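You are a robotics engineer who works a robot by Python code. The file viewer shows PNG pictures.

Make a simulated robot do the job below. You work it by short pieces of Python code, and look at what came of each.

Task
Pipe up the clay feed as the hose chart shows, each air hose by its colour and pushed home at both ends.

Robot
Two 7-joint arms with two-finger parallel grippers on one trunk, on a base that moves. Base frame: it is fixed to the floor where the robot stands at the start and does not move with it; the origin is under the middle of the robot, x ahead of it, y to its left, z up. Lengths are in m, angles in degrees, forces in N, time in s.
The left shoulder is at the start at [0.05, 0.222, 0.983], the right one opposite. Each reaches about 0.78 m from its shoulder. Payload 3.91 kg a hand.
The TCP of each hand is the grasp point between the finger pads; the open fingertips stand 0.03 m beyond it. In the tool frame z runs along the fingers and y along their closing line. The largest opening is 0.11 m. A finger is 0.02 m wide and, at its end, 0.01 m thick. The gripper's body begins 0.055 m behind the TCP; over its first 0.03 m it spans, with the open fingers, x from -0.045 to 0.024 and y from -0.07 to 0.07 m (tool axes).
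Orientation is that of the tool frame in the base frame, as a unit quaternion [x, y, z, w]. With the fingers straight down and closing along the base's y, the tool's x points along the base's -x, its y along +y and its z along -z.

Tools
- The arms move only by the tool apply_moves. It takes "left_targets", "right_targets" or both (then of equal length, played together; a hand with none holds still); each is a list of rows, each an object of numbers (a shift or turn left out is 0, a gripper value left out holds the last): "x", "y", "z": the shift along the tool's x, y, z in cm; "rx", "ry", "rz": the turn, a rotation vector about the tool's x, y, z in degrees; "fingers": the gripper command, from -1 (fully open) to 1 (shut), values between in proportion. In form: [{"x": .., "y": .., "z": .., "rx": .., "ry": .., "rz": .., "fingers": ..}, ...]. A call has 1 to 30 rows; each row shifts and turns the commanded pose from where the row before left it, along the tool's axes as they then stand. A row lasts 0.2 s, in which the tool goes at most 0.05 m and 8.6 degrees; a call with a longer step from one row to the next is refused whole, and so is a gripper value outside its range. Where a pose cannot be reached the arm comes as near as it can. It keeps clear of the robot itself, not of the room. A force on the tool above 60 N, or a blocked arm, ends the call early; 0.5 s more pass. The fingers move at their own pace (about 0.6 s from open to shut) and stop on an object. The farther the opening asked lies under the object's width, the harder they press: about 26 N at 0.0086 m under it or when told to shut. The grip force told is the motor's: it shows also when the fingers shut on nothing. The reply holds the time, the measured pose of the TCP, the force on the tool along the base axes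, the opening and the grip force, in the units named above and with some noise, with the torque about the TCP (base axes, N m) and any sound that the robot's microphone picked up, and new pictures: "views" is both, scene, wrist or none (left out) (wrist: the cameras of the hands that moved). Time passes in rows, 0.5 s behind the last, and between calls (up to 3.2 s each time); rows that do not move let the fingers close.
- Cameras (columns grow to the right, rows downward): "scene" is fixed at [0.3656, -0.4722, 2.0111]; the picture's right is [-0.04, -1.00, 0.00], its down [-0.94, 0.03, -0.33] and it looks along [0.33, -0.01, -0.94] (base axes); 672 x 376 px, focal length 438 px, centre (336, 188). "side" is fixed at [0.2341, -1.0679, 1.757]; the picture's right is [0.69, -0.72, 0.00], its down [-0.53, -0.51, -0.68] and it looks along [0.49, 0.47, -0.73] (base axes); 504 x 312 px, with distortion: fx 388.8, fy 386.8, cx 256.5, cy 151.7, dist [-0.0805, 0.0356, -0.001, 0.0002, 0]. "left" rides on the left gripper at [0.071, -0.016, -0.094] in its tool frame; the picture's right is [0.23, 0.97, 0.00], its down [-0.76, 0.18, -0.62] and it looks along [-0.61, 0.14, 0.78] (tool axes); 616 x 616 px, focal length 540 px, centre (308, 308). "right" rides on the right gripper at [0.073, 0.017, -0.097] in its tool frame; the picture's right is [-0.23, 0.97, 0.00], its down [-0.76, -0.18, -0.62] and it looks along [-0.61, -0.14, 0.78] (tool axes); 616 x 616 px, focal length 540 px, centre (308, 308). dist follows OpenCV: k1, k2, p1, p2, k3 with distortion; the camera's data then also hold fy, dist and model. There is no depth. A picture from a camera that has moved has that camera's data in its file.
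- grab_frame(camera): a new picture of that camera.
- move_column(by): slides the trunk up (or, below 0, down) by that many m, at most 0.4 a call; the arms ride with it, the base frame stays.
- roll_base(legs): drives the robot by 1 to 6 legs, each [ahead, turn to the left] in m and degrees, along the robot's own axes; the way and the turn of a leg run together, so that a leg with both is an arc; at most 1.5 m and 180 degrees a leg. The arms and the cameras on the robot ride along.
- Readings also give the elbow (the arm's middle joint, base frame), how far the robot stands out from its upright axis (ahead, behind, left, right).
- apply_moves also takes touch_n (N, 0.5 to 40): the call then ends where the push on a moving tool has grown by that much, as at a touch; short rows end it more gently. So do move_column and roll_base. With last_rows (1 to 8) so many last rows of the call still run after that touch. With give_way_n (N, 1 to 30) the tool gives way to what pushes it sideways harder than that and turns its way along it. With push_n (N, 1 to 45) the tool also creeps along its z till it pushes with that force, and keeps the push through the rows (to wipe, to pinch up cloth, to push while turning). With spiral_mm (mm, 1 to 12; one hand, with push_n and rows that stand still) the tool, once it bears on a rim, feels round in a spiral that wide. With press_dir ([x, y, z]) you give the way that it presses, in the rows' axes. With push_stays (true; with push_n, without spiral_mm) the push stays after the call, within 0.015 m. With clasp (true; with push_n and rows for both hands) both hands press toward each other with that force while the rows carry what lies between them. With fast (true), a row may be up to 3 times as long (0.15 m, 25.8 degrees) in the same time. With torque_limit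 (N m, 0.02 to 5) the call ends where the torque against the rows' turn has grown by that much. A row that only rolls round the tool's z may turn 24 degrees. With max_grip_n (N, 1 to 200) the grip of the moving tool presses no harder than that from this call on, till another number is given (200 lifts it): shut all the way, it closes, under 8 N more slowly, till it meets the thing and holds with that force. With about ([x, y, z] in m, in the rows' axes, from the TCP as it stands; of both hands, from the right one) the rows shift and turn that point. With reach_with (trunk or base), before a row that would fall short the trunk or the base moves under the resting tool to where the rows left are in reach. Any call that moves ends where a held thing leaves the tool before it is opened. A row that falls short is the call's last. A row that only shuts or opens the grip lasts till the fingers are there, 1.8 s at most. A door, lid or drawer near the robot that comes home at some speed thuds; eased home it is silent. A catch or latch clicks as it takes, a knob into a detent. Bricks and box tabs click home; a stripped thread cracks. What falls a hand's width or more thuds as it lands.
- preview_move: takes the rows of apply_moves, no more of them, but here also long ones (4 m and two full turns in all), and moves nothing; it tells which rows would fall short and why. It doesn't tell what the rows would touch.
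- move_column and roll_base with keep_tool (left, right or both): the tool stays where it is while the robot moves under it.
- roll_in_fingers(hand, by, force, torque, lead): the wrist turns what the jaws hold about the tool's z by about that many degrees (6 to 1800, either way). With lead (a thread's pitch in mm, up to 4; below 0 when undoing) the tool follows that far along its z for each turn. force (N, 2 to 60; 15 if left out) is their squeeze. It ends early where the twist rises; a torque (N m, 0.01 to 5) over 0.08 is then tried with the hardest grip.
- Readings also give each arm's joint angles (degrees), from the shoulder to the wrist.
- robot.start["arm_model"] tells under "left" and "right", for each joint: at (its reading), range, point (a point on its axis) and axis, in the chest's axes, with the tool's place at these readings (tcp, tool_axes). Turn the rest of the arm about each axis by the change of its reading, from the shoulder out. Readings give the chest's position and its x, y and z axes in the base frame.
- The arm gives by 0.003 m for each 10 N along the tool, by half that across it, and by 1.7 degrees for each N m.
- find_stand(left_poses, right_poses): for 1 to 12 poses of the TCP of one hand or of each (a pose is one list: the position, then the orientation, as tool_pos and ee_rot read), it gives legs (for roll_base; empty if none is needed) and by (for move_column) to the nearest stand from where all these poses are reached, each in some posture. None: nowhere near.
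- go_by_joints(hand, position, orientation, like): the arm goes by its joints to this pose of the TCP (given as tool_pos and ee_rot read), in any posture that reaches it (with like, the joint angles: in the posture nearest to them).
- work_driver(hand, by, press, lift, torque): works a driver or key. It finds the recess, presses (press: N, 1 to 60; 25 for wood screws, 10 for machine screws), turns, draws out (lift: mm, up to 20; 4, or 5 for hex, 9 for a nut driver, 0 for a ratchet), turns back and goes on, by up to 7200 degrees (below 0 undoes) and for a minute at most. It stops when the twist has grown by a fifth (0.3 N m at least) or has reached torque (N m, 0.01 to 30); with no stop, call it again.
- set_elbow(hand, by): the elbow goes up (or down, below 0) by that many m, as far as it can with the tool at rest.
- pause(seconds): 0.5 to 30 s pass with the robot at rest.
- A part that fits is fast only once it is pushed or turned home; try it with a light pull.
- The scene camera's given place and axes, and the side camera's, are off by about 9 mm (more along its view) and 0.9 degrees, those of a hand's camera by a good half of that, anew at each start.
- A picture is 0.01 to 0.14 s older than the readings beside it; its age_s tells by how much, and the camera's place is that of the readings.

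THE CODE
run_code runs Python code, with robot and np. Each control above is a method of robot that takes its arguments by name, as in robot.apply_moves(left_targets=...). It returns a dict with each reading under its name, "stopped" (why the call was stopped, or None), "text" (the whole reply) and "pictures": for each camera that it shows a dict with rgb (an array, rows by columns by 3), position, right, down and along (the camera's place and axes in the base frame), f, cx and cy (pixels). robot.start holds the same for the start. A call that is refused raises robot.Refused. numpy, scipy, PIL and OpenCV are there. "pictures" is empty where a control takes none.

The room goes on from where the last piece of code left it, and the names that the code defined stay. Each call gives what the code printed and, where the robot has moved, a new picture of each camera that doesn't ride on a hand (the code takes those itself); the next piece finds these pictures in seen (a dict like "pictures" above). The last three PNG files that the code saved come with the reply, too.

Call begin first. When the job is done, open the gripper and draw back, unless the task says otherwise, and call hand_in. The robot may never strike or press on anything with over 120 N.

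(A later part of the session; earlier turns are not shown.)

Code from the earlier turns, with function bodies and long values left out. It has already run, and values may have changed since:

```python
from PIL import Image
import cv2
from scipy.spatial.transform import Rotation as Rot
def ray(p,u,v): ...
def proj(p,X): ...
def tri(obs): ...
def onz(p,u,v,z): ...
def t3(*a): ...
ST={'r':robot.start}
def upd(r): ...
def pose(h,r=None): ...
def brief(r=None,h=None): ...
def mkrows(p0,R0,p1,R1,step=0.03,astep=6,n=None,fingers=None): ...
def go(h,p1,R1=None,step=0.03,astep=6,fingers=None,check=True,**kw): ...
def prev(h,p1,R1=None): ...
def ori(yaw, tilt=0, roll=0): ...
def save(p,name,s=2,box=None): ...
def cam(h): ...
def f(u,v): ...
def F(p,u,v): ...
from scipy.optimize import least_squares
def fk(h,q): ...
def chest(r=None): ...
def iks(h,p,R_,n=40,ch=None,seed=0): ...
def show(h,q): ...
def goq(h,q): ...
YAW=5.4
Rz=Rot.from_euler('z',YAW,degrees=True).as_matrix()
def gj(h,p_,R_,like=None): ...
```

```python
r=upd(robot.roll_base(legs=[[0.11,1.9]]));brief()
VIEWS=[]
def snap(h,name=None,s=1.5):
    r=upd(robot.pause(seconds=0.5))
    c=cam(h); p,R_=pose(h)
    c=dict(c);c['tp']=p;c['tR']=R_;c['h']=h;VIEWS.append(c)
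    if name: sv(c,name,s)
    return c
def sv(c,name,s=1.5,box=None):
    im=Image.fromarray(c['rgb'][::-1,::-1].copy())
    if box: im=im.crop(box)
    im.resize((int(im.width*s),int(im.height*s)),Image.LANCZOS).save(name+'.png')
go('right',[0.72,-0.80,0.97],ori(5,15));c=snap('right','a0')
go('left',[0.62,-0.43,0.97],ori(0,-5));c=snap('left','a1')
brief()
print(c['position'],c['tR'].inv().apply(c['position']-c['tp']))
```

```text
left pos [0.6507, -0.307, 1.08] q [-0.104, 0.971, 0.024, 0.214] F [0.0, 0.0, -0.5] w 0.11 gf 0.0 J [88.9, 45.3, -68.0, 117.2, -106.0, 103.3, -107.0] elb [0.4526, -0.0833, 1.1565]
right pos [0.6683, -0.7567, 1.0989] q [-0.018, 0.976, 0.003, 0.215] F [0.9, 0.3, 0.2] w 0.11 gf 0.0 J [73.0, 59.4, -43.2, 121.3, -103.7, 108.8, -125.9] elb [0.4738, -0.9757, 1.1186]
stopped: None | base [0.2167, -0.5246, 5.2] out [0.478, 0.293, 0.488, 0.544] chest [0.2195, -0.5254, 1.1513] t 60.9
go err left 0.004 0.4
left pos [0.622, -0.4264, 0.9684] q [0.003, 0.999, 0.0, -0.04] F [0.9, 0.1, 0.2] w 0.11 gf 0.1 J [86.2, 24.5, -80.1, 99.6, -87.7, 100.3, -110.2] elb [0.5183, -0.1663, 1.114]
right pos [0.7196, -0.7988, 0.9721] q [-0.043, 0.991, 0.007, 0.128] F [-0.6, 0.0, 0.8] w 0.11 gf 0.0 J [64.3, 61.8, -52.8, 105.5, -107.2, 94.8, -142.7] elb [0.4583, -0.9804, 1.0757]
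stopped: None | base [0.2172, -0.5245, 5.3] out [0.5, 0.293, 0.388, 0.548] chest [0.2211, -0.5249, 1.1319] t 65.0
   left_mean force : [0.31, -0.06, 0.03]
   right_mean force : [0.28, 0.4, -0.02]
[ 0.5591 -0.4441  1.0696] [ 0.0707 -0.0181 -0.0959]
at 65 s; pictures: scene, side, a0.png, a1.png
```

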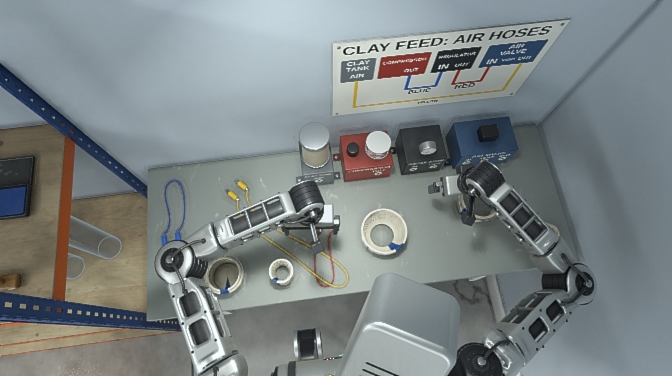

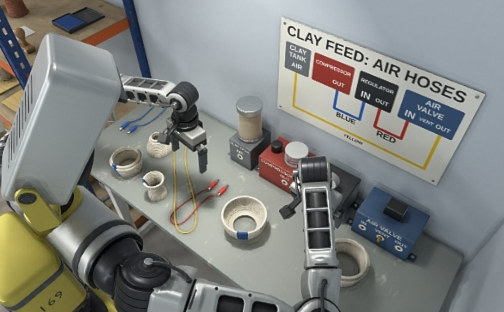

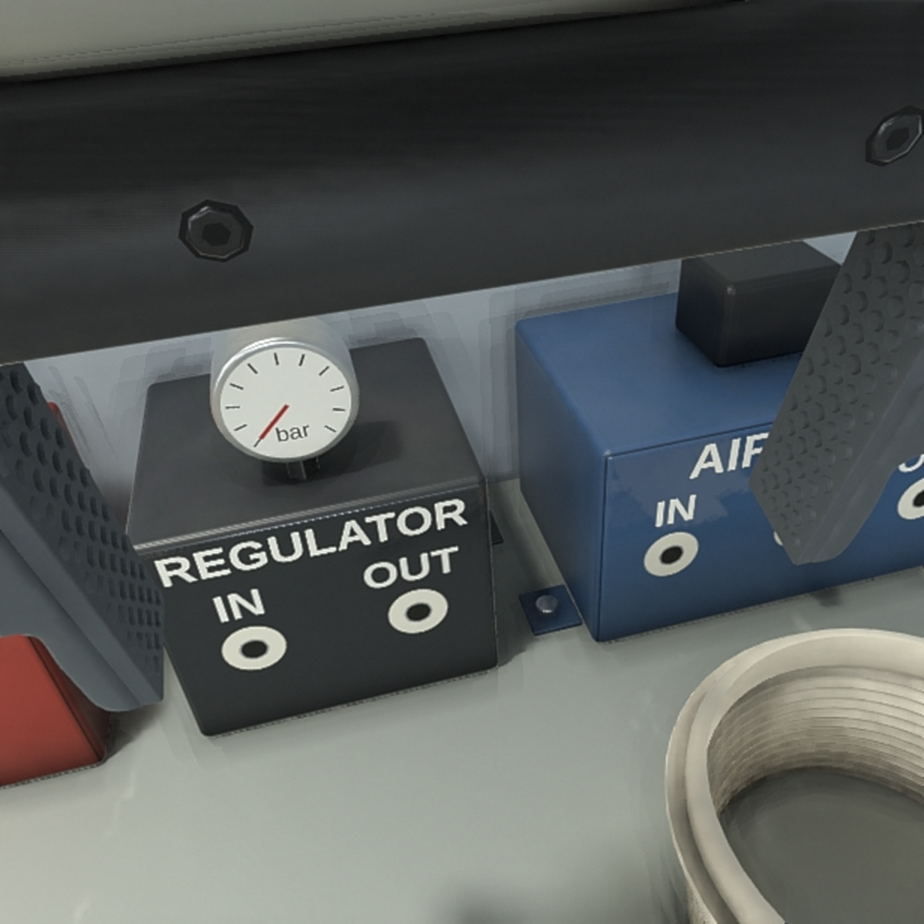

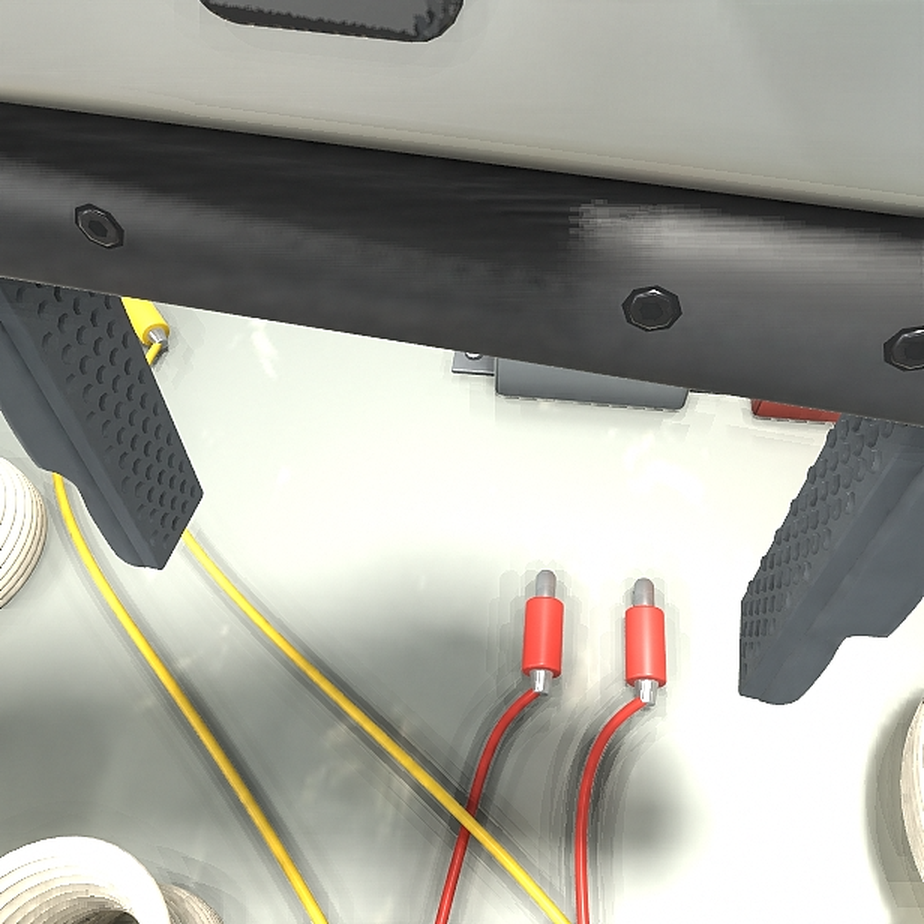

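```python
A=[];B=[];C=[];E=[]
for i in range(10):
    r=upd(robot.pause(seconds=0.5));c=cam('left')
    A.append(r['left_tool_pos']);B.append(c['position']);C.append(c['along'])
    cp,cR=chest();a,b,_=fk('left',r['left_joint angles']);E.append(cR@a+cp)
print(np.c_[A,B,C,E]);print(np.std(A,0),np.std(B,0),np.std(C,0),np.std(E,0))
print(r['text'])
```

```text
[[ 0.6221 -0.4264  0.9686  0.5591 -0.444   1.0697  0.5433  0.1401 -0.8277
   0.6222 -0.4268  0.9707]
 [ 0.6221 -0.4263  0.9686  0.5591 -0.444   1.0698  0.5433  0.1402 -0.8277
   0.6222 -0.4268  0.9707]
 [ 0.6221 -0.4263  0.9686  0.5591 -0.444   1.0697  0.5432  0.1402 -0.8277
   0.6222 -0.4268  0.9707]
 [ 0.6221 -0.4264  0.9685  0.5591 -0.444   1.0697  0.5432  0.1401 -0.8278
   0.6222 -0.4268  0.9707]
 [ 0.6221 -0.4264  0.9685  0.5591 -0.4441  1.0697  0.5432  0.1401 -0.8278
   0.6222 -0.4268  0.9707]
 [ 0.6221 -0.4264  0.9685  0.5591 -0.444   1.0697  0.5432  0.1401 -0.8277
   0.6222 -0.4268  0.9707]
 [ 0.6221 -0.4264  0.9685  0.5591 -0.444   1.0697  0.5432  0.1402 -0.8277
   0.6222 -0.4268  0.9707]
 [ 0.6221 -0.4264  0.9685  0.5591 -0.444   1.0697  0.5432  0.1401 -0.8277
   0.6222 -0.4268  0.9707]
 [ 0.6221 -0.4264  0.9685  0.5591 -0.444   1.0697  0.5432  0.1401 -0.8278
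   0.6222 -0.4268  0.9707]
 [ 0.6221 -0.4264  0.9685  0.5591 -0.444   1.0697  0.5432  0.1401 -0.8278
   0.6222 -0.4268  0.9707]]
[0. 0. 0.] [0. 0. 0.] [0. 0. 0.] [0. 0. 0.]
clock: 70.1
left_tool_pos: [0.6221, -0.4264, 0.9685]
left_ee_rot: [0.003, 0.999, 0.0, -0.04]
left_force: [0.3, -0.5, 0.4]
left_mean force: [-0.2, -0.61, -0.26]
left_torque: [0.01, -0.03, -0.04]
left_gripper_width: 0.11
left_grip_force: 0.1
left_joint angles: [86.2, 24.6, -80.1, 99.6, -87.7, 100.3, -110.2]
left_elbow: [0.5183, -0.1663, 1.114]
right_tool_pos: [0.7196, -0.7989, 0.972]
right_ee_rot: [-0.043, 0.991, 0.007, 0.128]
right_force: [0.2, -0.6, 0.4]
right_mean force: [0.04, 0.15, 0.31]
right_torque: [0.02, -0.03, 0.01]
right_gripper_width: 0.11
right_grip_force: 0.1
right_joint angles: [64.3, 61.8, -52.8, 105.5, -107.2, 94.8, -142.7]
right_elbow: [0.4583, -0.9804, 1.0757]
trunk travel left (down, up): [-0.373, 0.109]
robot x, y, heading: [0.2172, -0.5245, 5.3]
stands out: [0.5, 0.293, 0.388, 0.548]
chest position: [0.2211, -0.5249, 1.1319]
chest axes: [[0.9956, 0.0933, 0.0], [-0.0933, 0.9956, 0.0], [0.0, 0.0, 1.0]]
at 70 s; pictures: scene, side
```

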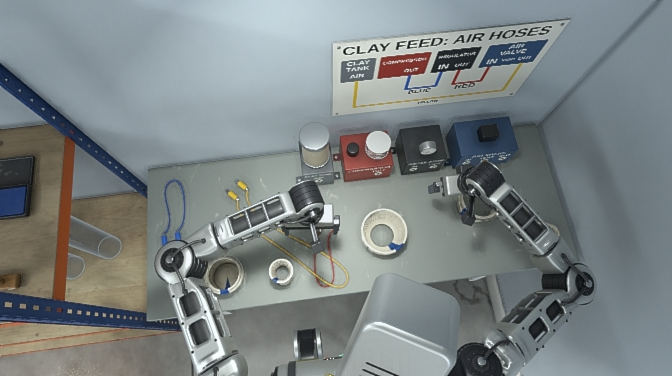

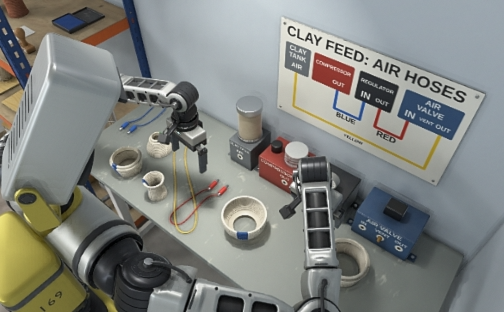

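```python
go('left',[0.60,-0.25,1.05],ori(10,15))
RV=[VIEWS[0]]
poses=[([0.74,-0.93,0.97],ori(5,15)),([0.72,-0.86,0.96],ori(-25,25)),([0.74,-0.92,0.97],ori(25,20)),([0.72,-0.78,0.94],ori(25,25)),([0.75,-0.75,0.90],ori(5,22)),([0.72,-0.68,0.95],ori(-25,20)),([0.70,-0.66,0.97],ori(5,15,15)),([0.70,-0.58,0.96],ori(15,20,-10)),([0.66,-0.6,1.0],ori(-15,20))]
for p_,R_ in poses:
    tx=prev('right',p_,R_)
    if 'every row' not in tx: print(p_,tx);continue
    r=go('right',p_,R_);c=snap('right');RV.append(c)
    print(c['tR'].inv().apply(c['position']-c['tp']),c['tR'].inv().apply(c['along']),r['right_joint angles'])
def mosaic(cs,name,nc=3,s=1.0):
    ims=[cv2.resize(c['rgb'][::-1,::-1],None,fx=s,fy=s,interpolation=cv2.INTER_AREA) for c in cs]
    while len(ims)%nc: ims.append(ims[0]*0)
    Image.fromarray(np.vstack([np.hstack(ims[i:i+nc]) for i in range(0,len(ims),nc)])).save(name+'.png')
mosaic(RV[1:],'a0',3,0.8)
```

```text
go err left 0.0045 0.5
[ 0.0711  0.0171 -0.0966] [-0.606  -0.1425  0.7827] [63.1, 71.8, -50.0, 89.5, -102.0, 89.2, -166.2]
[ 0.0715  0.0172 -0.0966] [-0.6066 -0.1414  0.7824] [60.0, 69.0, -52.4, 110.4, -119.5, 92.0, -115.4]
[0.74, -0.92, 0.97] right hand would fall short: row 8, 9 (row 8: joint 7 at its end (1 is at the shoulder); short by 0.005 m and 4.0 degrees; another posture of the arm reaches the last pose; with reach_with the robot looks for a place from which the rows are in reach)
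[ 0.0719  0.0178 -0.0967] [-0.6063 -0.1434  0.7822] [57.4, 67.8, -53.1, 111.2, -107.0, 76.2, -160.8]
[ 0.0722  0.0175 -0.0968] [-0.6076 -0.1434  0.7812] [58.6, 54.3, -57.9, 104.2, -121.2, 83.9, -136.2]
[ 0.0718  0.0168 -0.0958] [-0.6061 -0.1392  0.7831] [67.9, 40.4, -61.9, 108.0, -123.9, 107.2, -94.3]
[ 0.0719  0.0162 -0.0966] [-0.6051 -0.1432  0.7832] [67.0, 49.7, -56.3, 110.0, -102.4, 88.7, -123.9]
[ 0.0719  0.017  -0.0959] [-0.6066 -0.141   0.7824] [78.5, 28.8, -74.0, 106.8, -119.5, 102.6, -120.8]
[ 0.072   0.018  -0.0965] [-0.6074 -0.1412  0.7817] [92.3, 34.4, -82.1, 115.3, -104.1, 100.9, -81.2]
at 89 s; pictures: scene, side, a0.png
```

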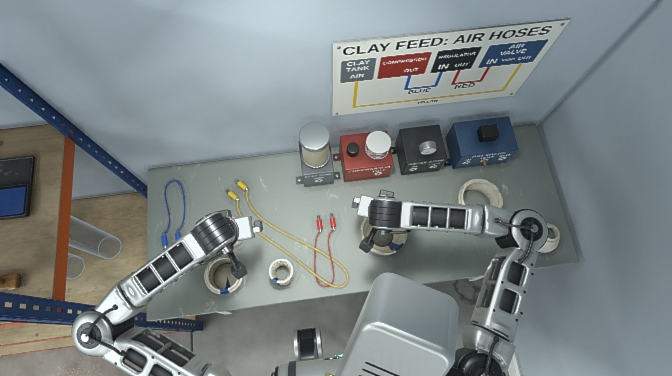

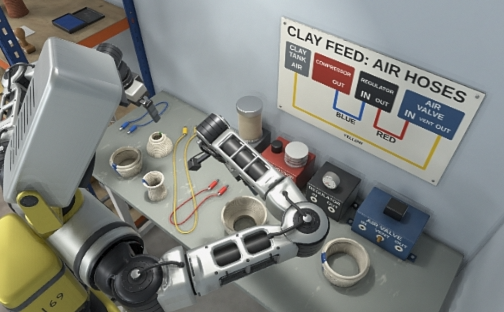

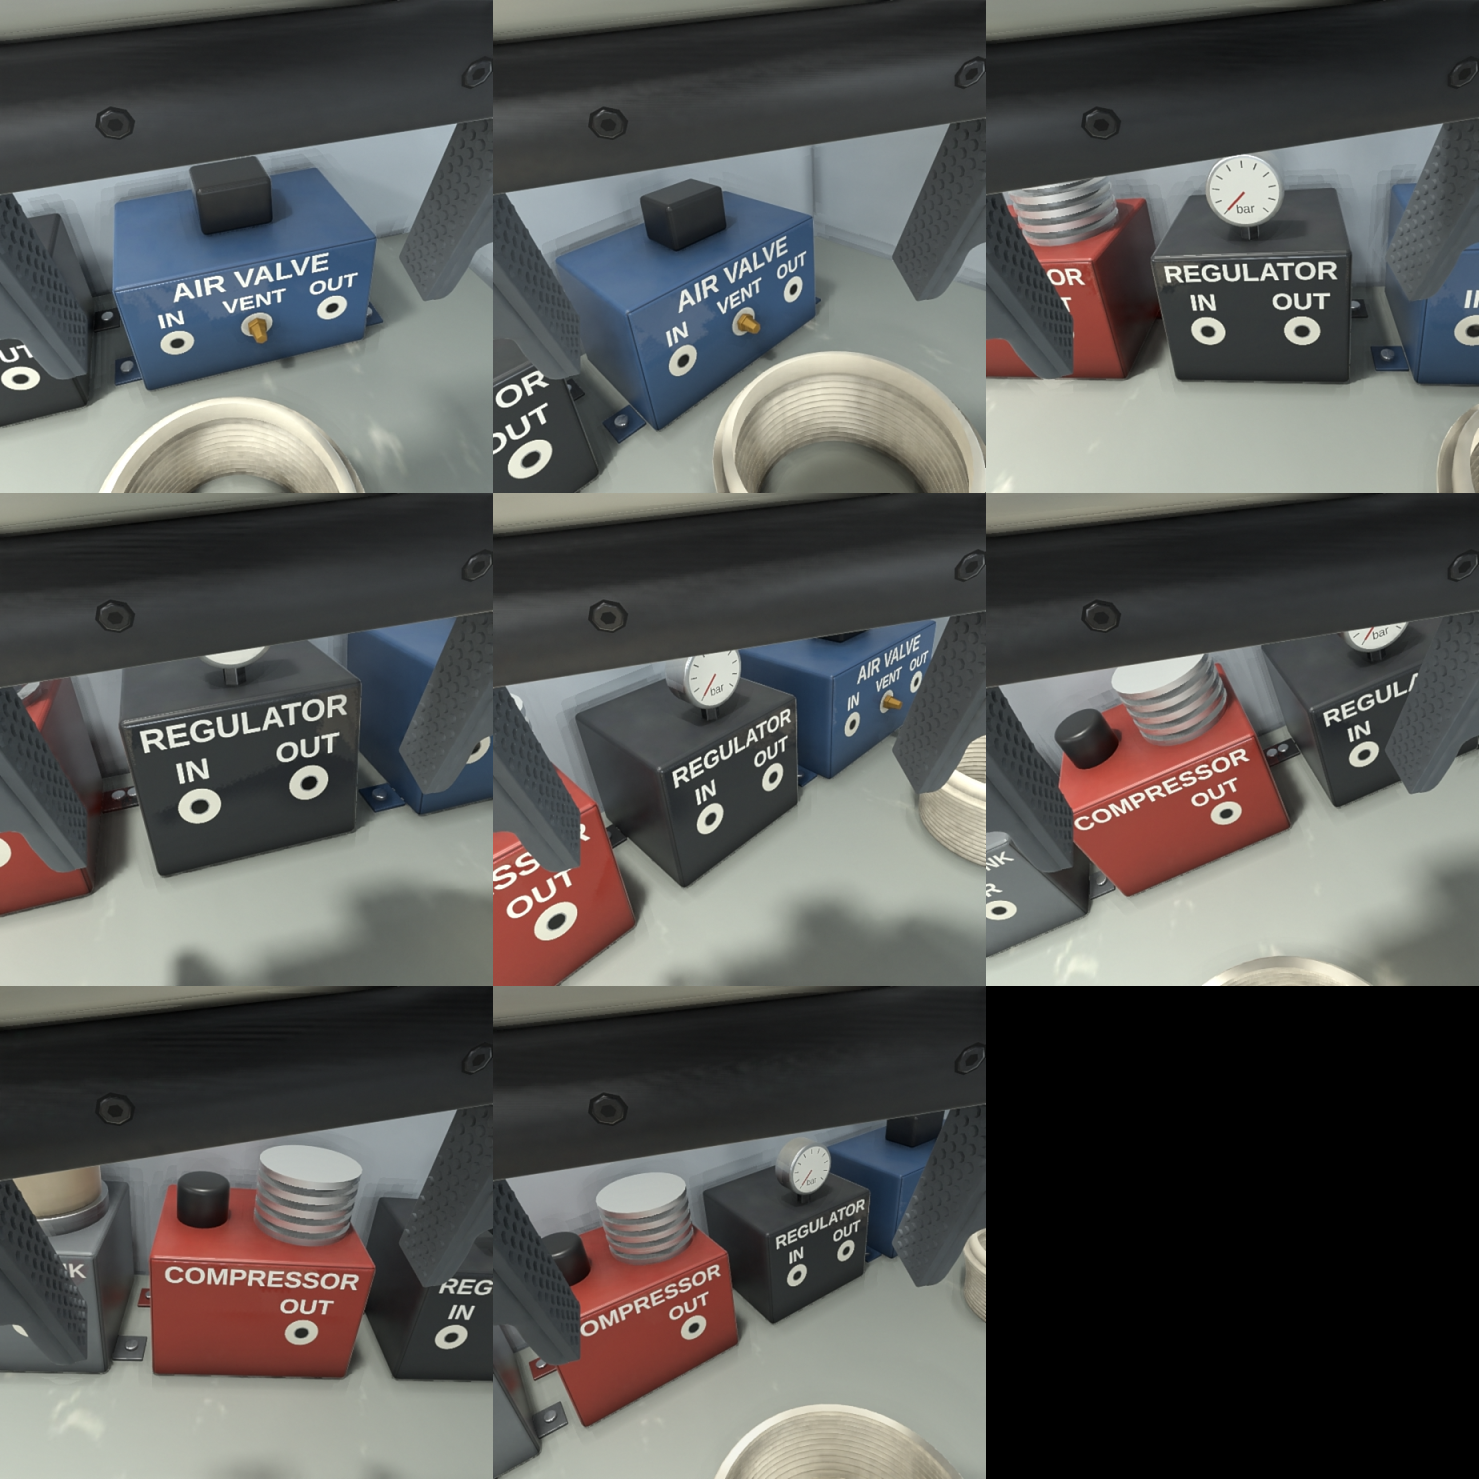

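```python
for p_,R_ in [([0.70,-0.50,0.95],ori(25,20)),([0.71,-0.47,0.90],ori(5,22)),([0.66,-0.62,0.96],ori(40,30))]:
    tx=prev('right',p_,R_)
    if 'every row' not in tx: print(p_,tx);continue
    r=go('right',p_,R_);RV.append(snap('right'))
go('right',[0.62,-0.85,1.05],ori(0,20))
LV=[]
for p_,R_ in [([0.70,-0.36,0.95],ori(-25,20)),([0.72,-0.44,0.90],ori(5,22)),([0.70,-0.50,0.96],ori(30,20)),([0.68,-0.52,0.97],ori(-5,20,15)),([0.72,-0.58,0.93],ori(-30,25)),([0.70,-0.63,0.98],ori(-10,15,-10)),([0.65,-0.5,1.0],ori(-40,30))]:
    tx=prev('left',p_,R_)
    if 'every row' not in tx: print(p_,tx);continue
    r=go('left',p_,R_);c=snap('left');LV.append(c)
    print(c['tR'].inv().apply(c['position']-c['tp']),c['tR'].inv().apply(c['along']),r['left_joint angles'])
mosaic(RV[-3:]+LV,'a0',4,0.6)
```

```text
go err right 0.0041 0.3
[ 0.0694 -0.0178 -0.0938] [-0.6086  0.1417  0.7807] [80.7, 39.2, -78.4, 103.5, -106.8, 80.4, -147.0]
[ 0.0706 -0.0181 -0.0952] [-0.6063  0.1402  0.7829] [77.2, 20.6, -83.6, 94.2, -122.6, 86.0, -107.7]
[ 0.0711 -0.0168 -0.095 ] [-0.6064  0.1407  0.7826] [82.7, 5.2, -79.3, 85.3, -118.3, 103.3, -80.2]
[ 0.0698 -0.017  -0.0946] [-0.6053  0.1419  0.7832] [91.7, 2.4, -89.7, 89.5, -111.8, 99.4, -108.3]
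[ 0.0694 -0.0188 -0.0955] [-0.6078  0.1404  0.7817] [83.6, 3.8, -86.6, 81.4, -114.0, 73.9, -135.6]
[ 0.0691 -0.0172 -0.0937] [-0.6051  0.1429  0.7833] [87.4, -7.2, -79.2, 70.0, -104.4, 83.7, -118.1]
[ 0.0674 -0.0157 -0.095 ] [-0.6066  0.1395  0.7827] [85.9, 25.6, -78.5, 112.5, -109.4, 77.5, -138.2]
at 112 s; pictures: scene, side, a0.png
```

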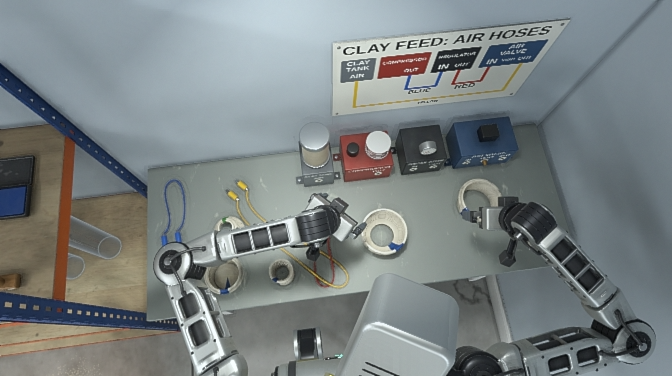

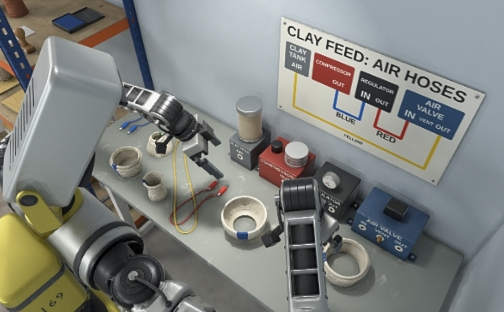

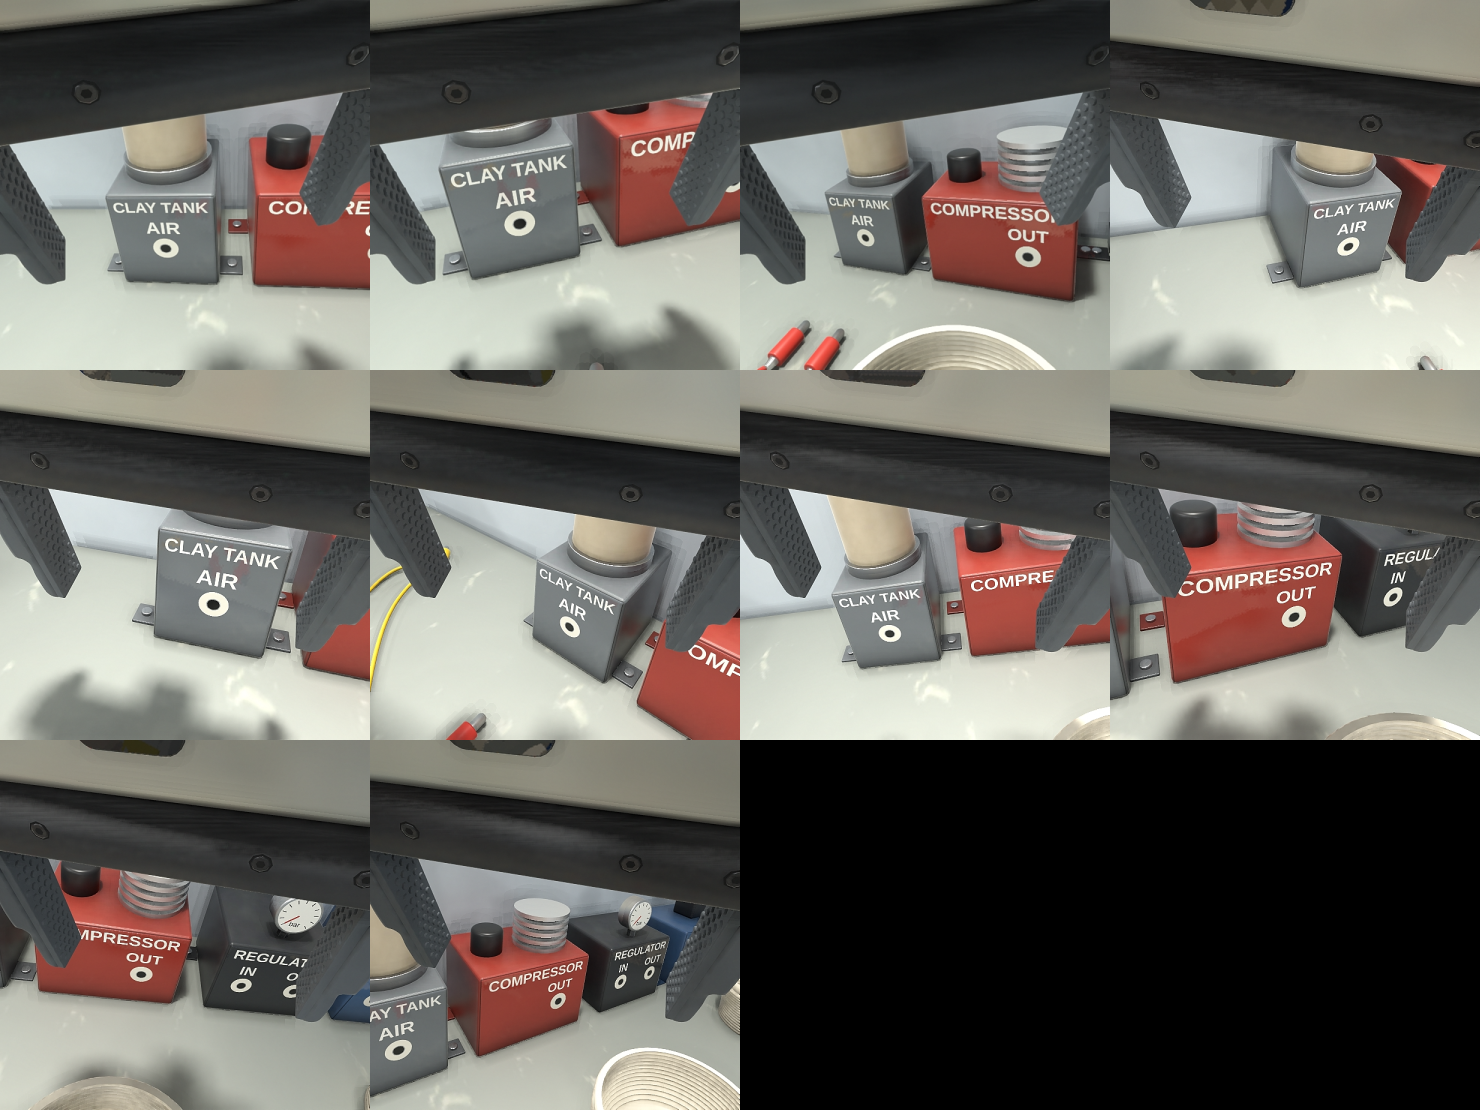

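```python
PORT=dict(tank=[0.8073,-0.4395,0.822],comp=[0.8263,-0.6121,0.8177],rin=[0.8348,-0.7179,0.8196],rout=[0.8399,-0.7788,0.8217],vin=[0.8519,-0.8763,0.8194],vout=[0.8602,-0.9869,0.8227])
def rings(c):
    g=cv2.resize(c['rgb'].min(2),None,fx=4,fy=4,interpolation=cv2.INTER_CUBIC)
    out=[]
    cs,hi=cv2.findContours((g>165).astype(np.uint8),cv2.RETR_CCOMP,cv2.CHAIN_APPROX_NONE)
    for i,k in enumerate(cs):
        if hi[0][i][3]!=-1 or hi[0][i][2]==-1 or len(k)<60: continue
        e=cv2.fitEllipse(k);A=cv2.contourArea(k);Ae=np.pi*e[1][0]*e[1][1]/4
        ch=hi[0][i][2];Ah=cv2.contourArea(cs[ch])
        if abs(A/Ae-1)<0.012 and 0.12<Ah/A<0.33 and e[1][1]<400:
            out.append(((np.array(e[0])+0.5)/4,np.array(e[1])/4,Ah/A))
    return out
OBS=[]
for vi,c in enumerate(RV+LV):
    for uv,ax,fr in rings(c):
        best=min(PORT,key=lambda k:np.linalg.norm(proj(c,PORT[k])-uv));d=np.linalg.norm(proj(c,PORT[best])-uv)
        dist=(np.array(PORT[best])-c['position'])@c['along']
        if d<45 and 0.016<ax[1]*dist/c['f']<0.028: OBS.append((c,best,uv));print(vi,best,uv,round(d),round(ax[1]*dist/c['f'],4),round(fr,2))
keys=list(PORT)
NOM={}
for h in('left','right'):
    cs=[c for c in RV+LV if c['h']==h]
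    NOM[h]=(np.mean([c['tR'].inv().apply(c['position']-c['tp']) for c in cs],0),Rot.from_matrix([c['tR'].inv().as_matrix()@np.c_[c['right'],c['down'],c['along']] for c in cs]).mean())
def camfix(c,x,mode):
    if mode=='cam':
        Rc=Rot.from_matrix(np.c_[c['right'],c['down'],c['along']]);pc=np.array(c['position'])
    else:
        Rc=c['tR']*NOM[c['h']][1];pc=c['tp']+c['tR'].apply(NOM[c['h']][0])
    M=(Rc*Rot.from_rotvec(x[3:6])).as_matrix()
    d=dict(c);d.update(position=pc+Rc.apply(x[:3]),right=M[:,0],down=M[:,1],along=M[:,2]);return d
SOL={}
for mode in('cam','tcp'):
    def res(x):
        X=dict(zip(keys,x[12:].reshape(-1,3)))
        r=[proj(camfix(c,x[:6] if c['h']=='left' else x[6:12],mode),X[k])-uv for c,k,uv in OBS]
        return np.r_[np.ravel(r),x[:3]/0.004,x[3:6]/0.007,x[6:9]/0.004,x[9:12]/0.007]
    s=least_squares(res,np.r_[np.zeros(12),np.ravel([PORT[k] for k in keys])],x_scale=0.001)
    SOL[mode]=s
    print(mode,'rms',np.sqrt(np.mean(s.fun[:-12]**2)),s.x[:12]);print(s.x[12:].reshape(-1,3))
```

```text
0 rout [337.3196 208.5904] 18 0.022 0.24
0 rin [446.5976 183.9609] 18 0.0231 0.23
1 vout [200.9472 231.6971] 20 0.0224 0.2
1 vin [394.4317 187.6602] 20 0.023 0.21
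1 rout [590.3494 143.0654] 15 0.0248 0.2
2 vout [240.7782 254.398 ] 17 0.0218 0.22
2 vin [378.7493 165.477 ] 24 0.023 0.23
2 rout [569.7561  42.1731] 22 0.0266 0.2
3 rin [338.0626 202.3323] 15 0.0227 0.21
3 rout [220.7283 202.6079] 18 0.0227 0.22
4 rout [230.0693 254.1955] 21 0.0225 0.22
4 rin [366.4219 224.7794] 20 0.023 0.21
5 vout [ 87.088  379.9961] 16 0.0224 0.24
5 vin [166.9854 326.9258] 23 0.022 0.25
5 rout [266.3938 260.8349] 20 0.0219 0.22
5 rin [344.5923 208.8868] 24 0.0226 0.21
5 comp [537.5511  80.7842] 29 0.0262 0.21
6 rin [143.5328 289.4481] 22 0.0231 0.22
6 comp [315.7109 215.8758] 18 0.0227 0.22
7 comp [239.1122 183.0713] 25 0.0225 0.25
7 rin [ 51.9284 177.2768] 28 0.0234 0.24
8 rout [174.8998 285.2803] 16 0.0214 0.28
8 rin [236.0007 254.383 ] 18 0.0218 0.25
8 comp [365.2498 189.211 ] 21 0.0224 0.25
9 tank [339.4384 202.4295] 17 0.0231 0.2
10 tank [366.4631 243.6758] 24 0.0232 0.21
11 tank [406.5018 219.7182] 10 0.0225 0.22
11 comp [135.6909 188.1812] 20 0.0242 0.23
12 tank [218.7742 205.1977] 16 0.0215 0.2
13 tank [260.0132 225.5089] 16 0.0219 0.19
14 tank [282.8058 187.8648] 12 0.0223 0.2
15 tank [366.218  176.9187] 10 0.0219 0.19
16 rin [144.3141 237.6686] 12 0.0213 0.21
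16 comp [309.5619 204.8754] 22 0.0215 0.21
17 comp [380.5211 225.6725] 17 0.0215 0.22
17 rin [214.0571 206.9748] 11 0.0214 0.23
18 rout [150.3636 227.8922] 5 0.0208 0.26
18 rin [198.4481 213.102 ] 9 0.0209 0.24
18 comp [302.5497 181.0543] 17 0.0211 0.24
18 tank [568.7164  98.9997] 29 0.0245 0.22
cam rms 1.0035155371014917 [-0.0016  0.004  -0.0132  0.005   0.0072 -0.0087  0.0023  0.0004  0.0011
 -0.0016  0.0086  0.0014]
[[ 0.7977 -0.4457  0.8249]
 [ 0.8166 -0.6193  0.8248]
 [ 0.8286 -0.7235  0.8246]
 [ 0.8359 -0.7832  0.824 ]
 [ 0.8463 -0.883   0.8239]
 [ 0.8581 -0.9925  0.8239]]
tcp rms 0.7641536208830674 [-0.0023  0.0018 -0.0153 -0.0073  0.0083  0.0002  0.0015  0.0006 -0.
 -0.0041  0.0119  0.0048]
[[ 0.7979 -0.4452  0.826 ]
 [ 0.8178 -0.6189  0.8253]
 [ 0.8288 -0.7234  0.8255]
 [ 0.8349 -0.7831  0.8256]
 [ 0.8451 -0.8827  0.8259]
 [ 0.8566 -0.9919  0.826 ]]
at 112 s; pictures: none, as the robot has not moved
```

```python
xs=SOL['tcp'].x
PORT={k:xs[12+3*i:15+3*i].copy() for i,k in enumerate(keys)}
CAL={'left':xs[:6],'right':xs[6:12]}
YAW=6.1;NV=np.array([np.cos(np.radians(YAW)),np.sin(np.radians(YAW)),0]);LVV=np.array([-NV[1],NV[0],0]);UP=np.array([0,0,1.])
def fix(c): return camfix(c,CAL[c['h']],'tcp')
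def snap(h,name=None,s=1.5,wait=True):
    if wait: r=upd(robot.pause(seconds=0.5))
    c=dict(cam(h)); p,R_=pose(h)
    c['tp']=p;c['tR']=R_;c['h']=h;c['w']=ST['r'][h+'_gripper_width'];c=fix(c);VIEWS.append(c)
    if name: sv(c,name,s)
    return c
# displayed (rotated) picture coords <-> pixel coords
def U(c,u,v,s=1.5,box=(0,0)): return (c,616-(u/s+box[0]),616-(v/s+box[1]))
def draw(c,pts,name,s=1.5,box=None,lines=()):
    im=Image.fromarray(c['rgb'][::-1,::-1].copy());box=box or (0,0,616,616);im=im.crop(box)
    a=np.array(im.resize((int(im.width*s),int(im.height*s)),Image.LANCZOS))
    T=lambda X:tuple(int(round(t)) for t in ((616-proj(c,X))-np.array(box[:2]))*s)
    for X in pts: cv2.drawMarker(a,T(X),(0,255,0),cv2.MARKER_CROSS,9,1)
    for l in lines: cv2.polylines(a,[np.array([T(X) for X in l])],False,(0,255,255),1,cv2.LINE_AA)
    if name: Image.fromarray(a).save(name+'.png')
    return a
go('left',[0.55,-0.43,0.95],ori(0,-20));cA=snap('left')
tips=lambda c,w=0.055:[c['tp']+c['tR'].apply([a,b,0.03]) for a in(-.01,.01) for b in(-w,w)]
draw(cA,tips(cA),'a0',2)
c=fix(RV[4]);draw(c,tips(c)+list(PORT.values()),'a1',2)
brief()
```

```text
left pos [0.5499, -0.4275, 0.952] q [0.001, 0.985, -0.002, -0.174] F [-0.8, -0.2, 0.6] w 0.11 gf 0.1 J [85.8, 26.6, -84.1, 105.3, -73.1, 100.1, -104.4] elb [0.5119, -0.1558, 1.1092]
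right pos [0.62, -0.8542, 1.0523] q [0.001, 0.985, 0.0, 0.17] F [0.3, 0.8, 0.2] w 0.11 gf 0.1 J [97.0, 87.0, -74.0, 124.7, -90.0, 94.3, -137.3] elb [0.3503, -1.0339, 1.1355]
stopped: None | base [0.2172, -0.5245, 5.3] out [0.45, 0.293, 0.395, 0.581] chest [0.2208, -0.5252, 1.1246] t 115.2
   left_mean force : [0.12, 0.23, -0.26]
   right_mean force : [0.31, -0.12, -0.18]
at 115 s; pictures: scene, side, a0.png, a1.png
```

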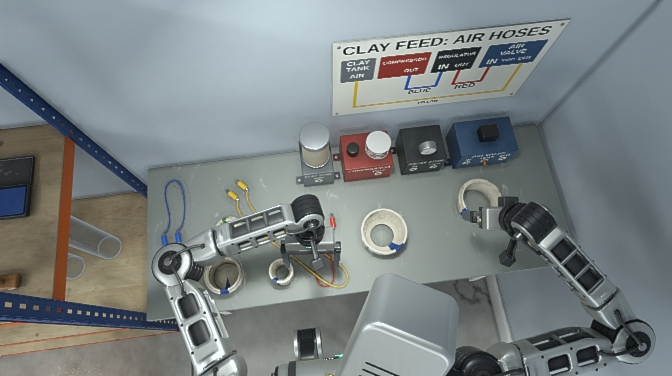

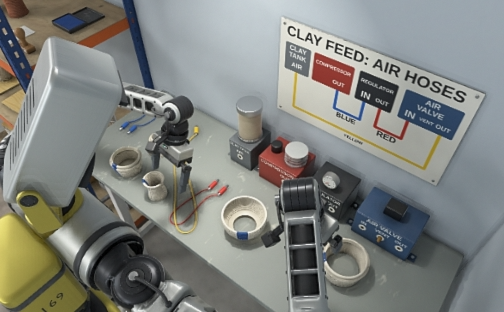

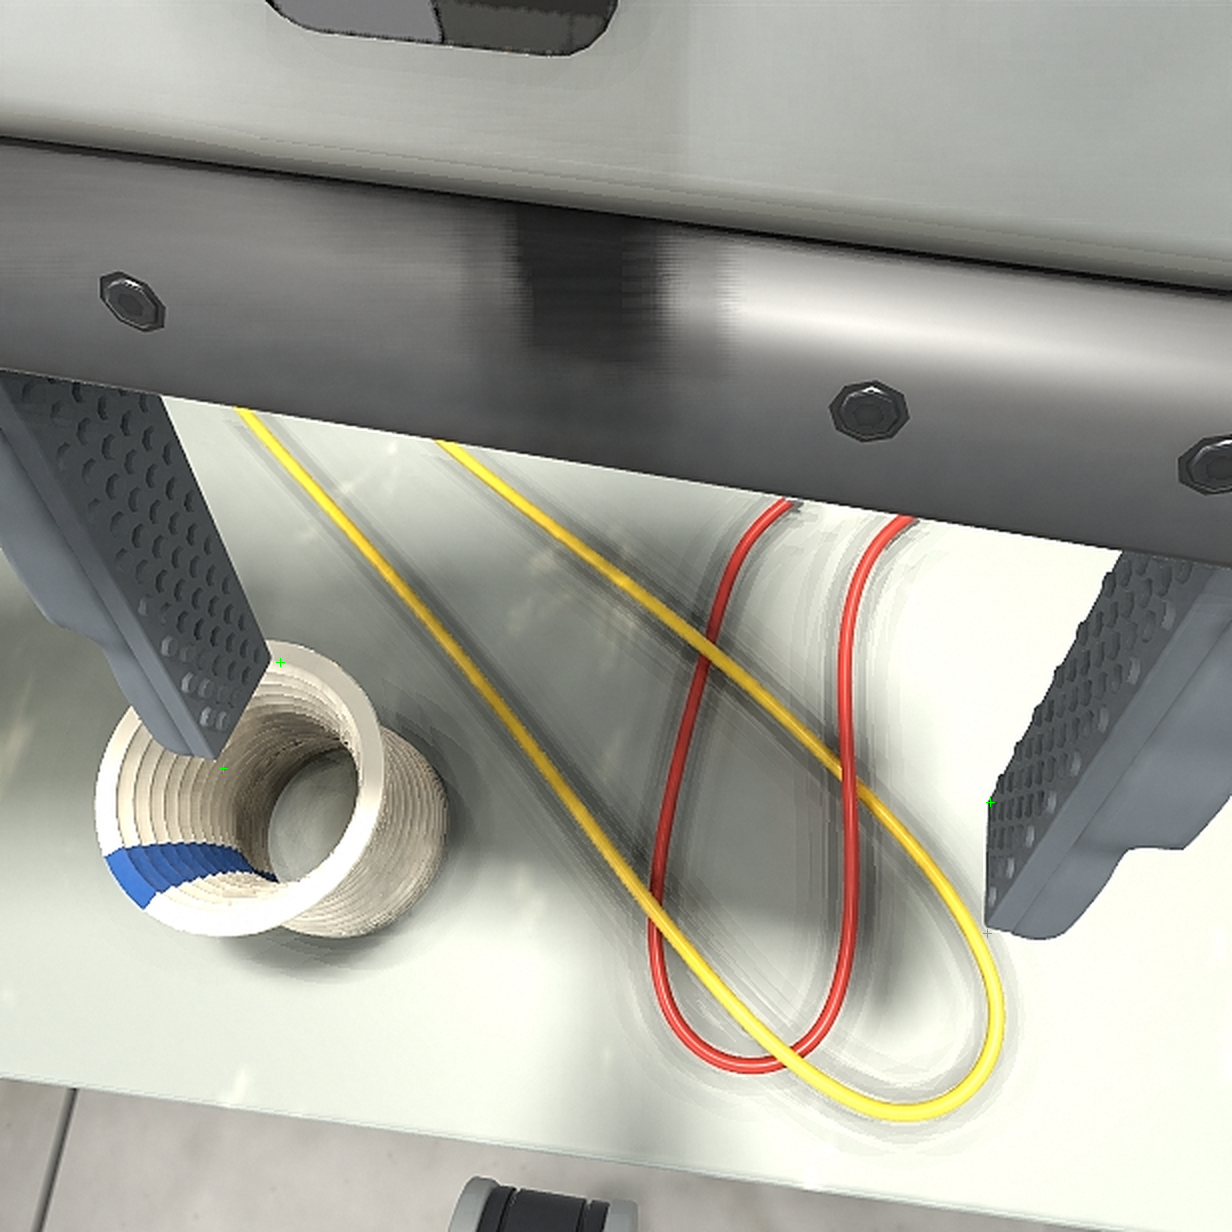

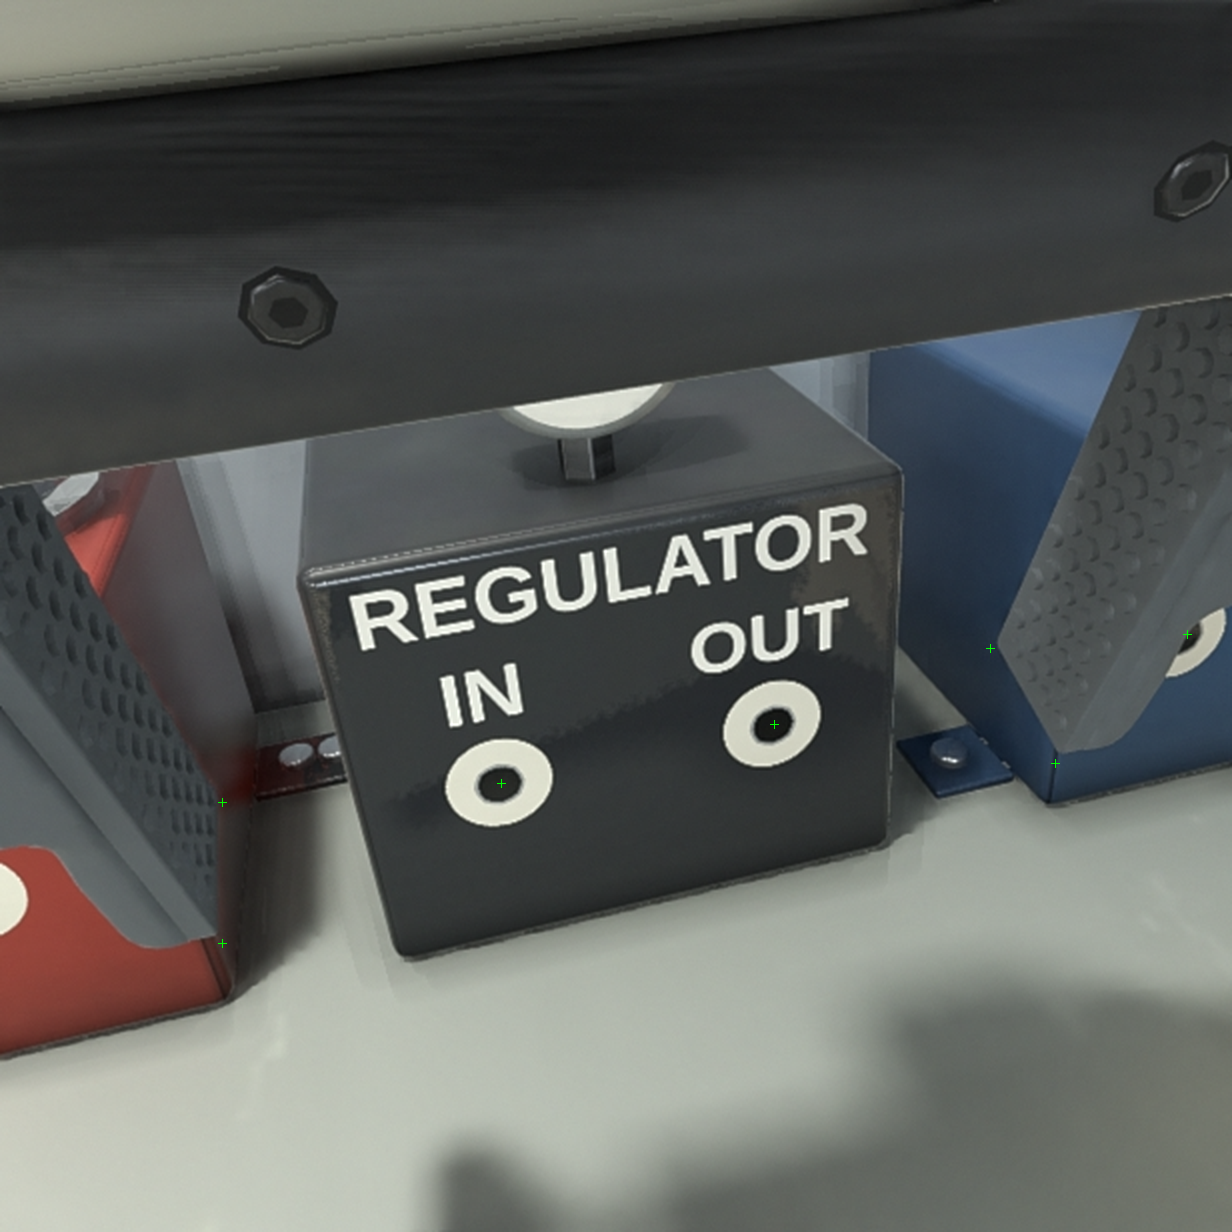

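```python
go('left',[0.585,-0.465,0.86],ori(-10,-5));cB=snap('left','a0',2)
go('left',[0.66,-0.46,0.86],ori(0,5));cC=snap('left','a1',2)
brief(h='left')
```

```text
left pos [0.6624, -0.4613, 0.8584] q [0.001, 0.999, -0.001, 0.044] F [-0.7, -0.8, 0.6] w 0.11 gf 0.2 J [80.3, 18.3, -92.4, 92.7, -104.2, 83.1, -110.1] elb [0.5265, -0.1962, 1.0784]
stopped: None | base [0.2172, -0.5245, 5.3] out [0.486, 0.293, 0.353, 0.581] chest [0.2208, -0.5252, 1.1246] t 118.5
   left_mean force : [0.04, 0.0, -0.06]
   right_mean force : [0.55, -0.1, -0.07]
at 118 s; pictures: scene, side, a0.png, a1.png
```

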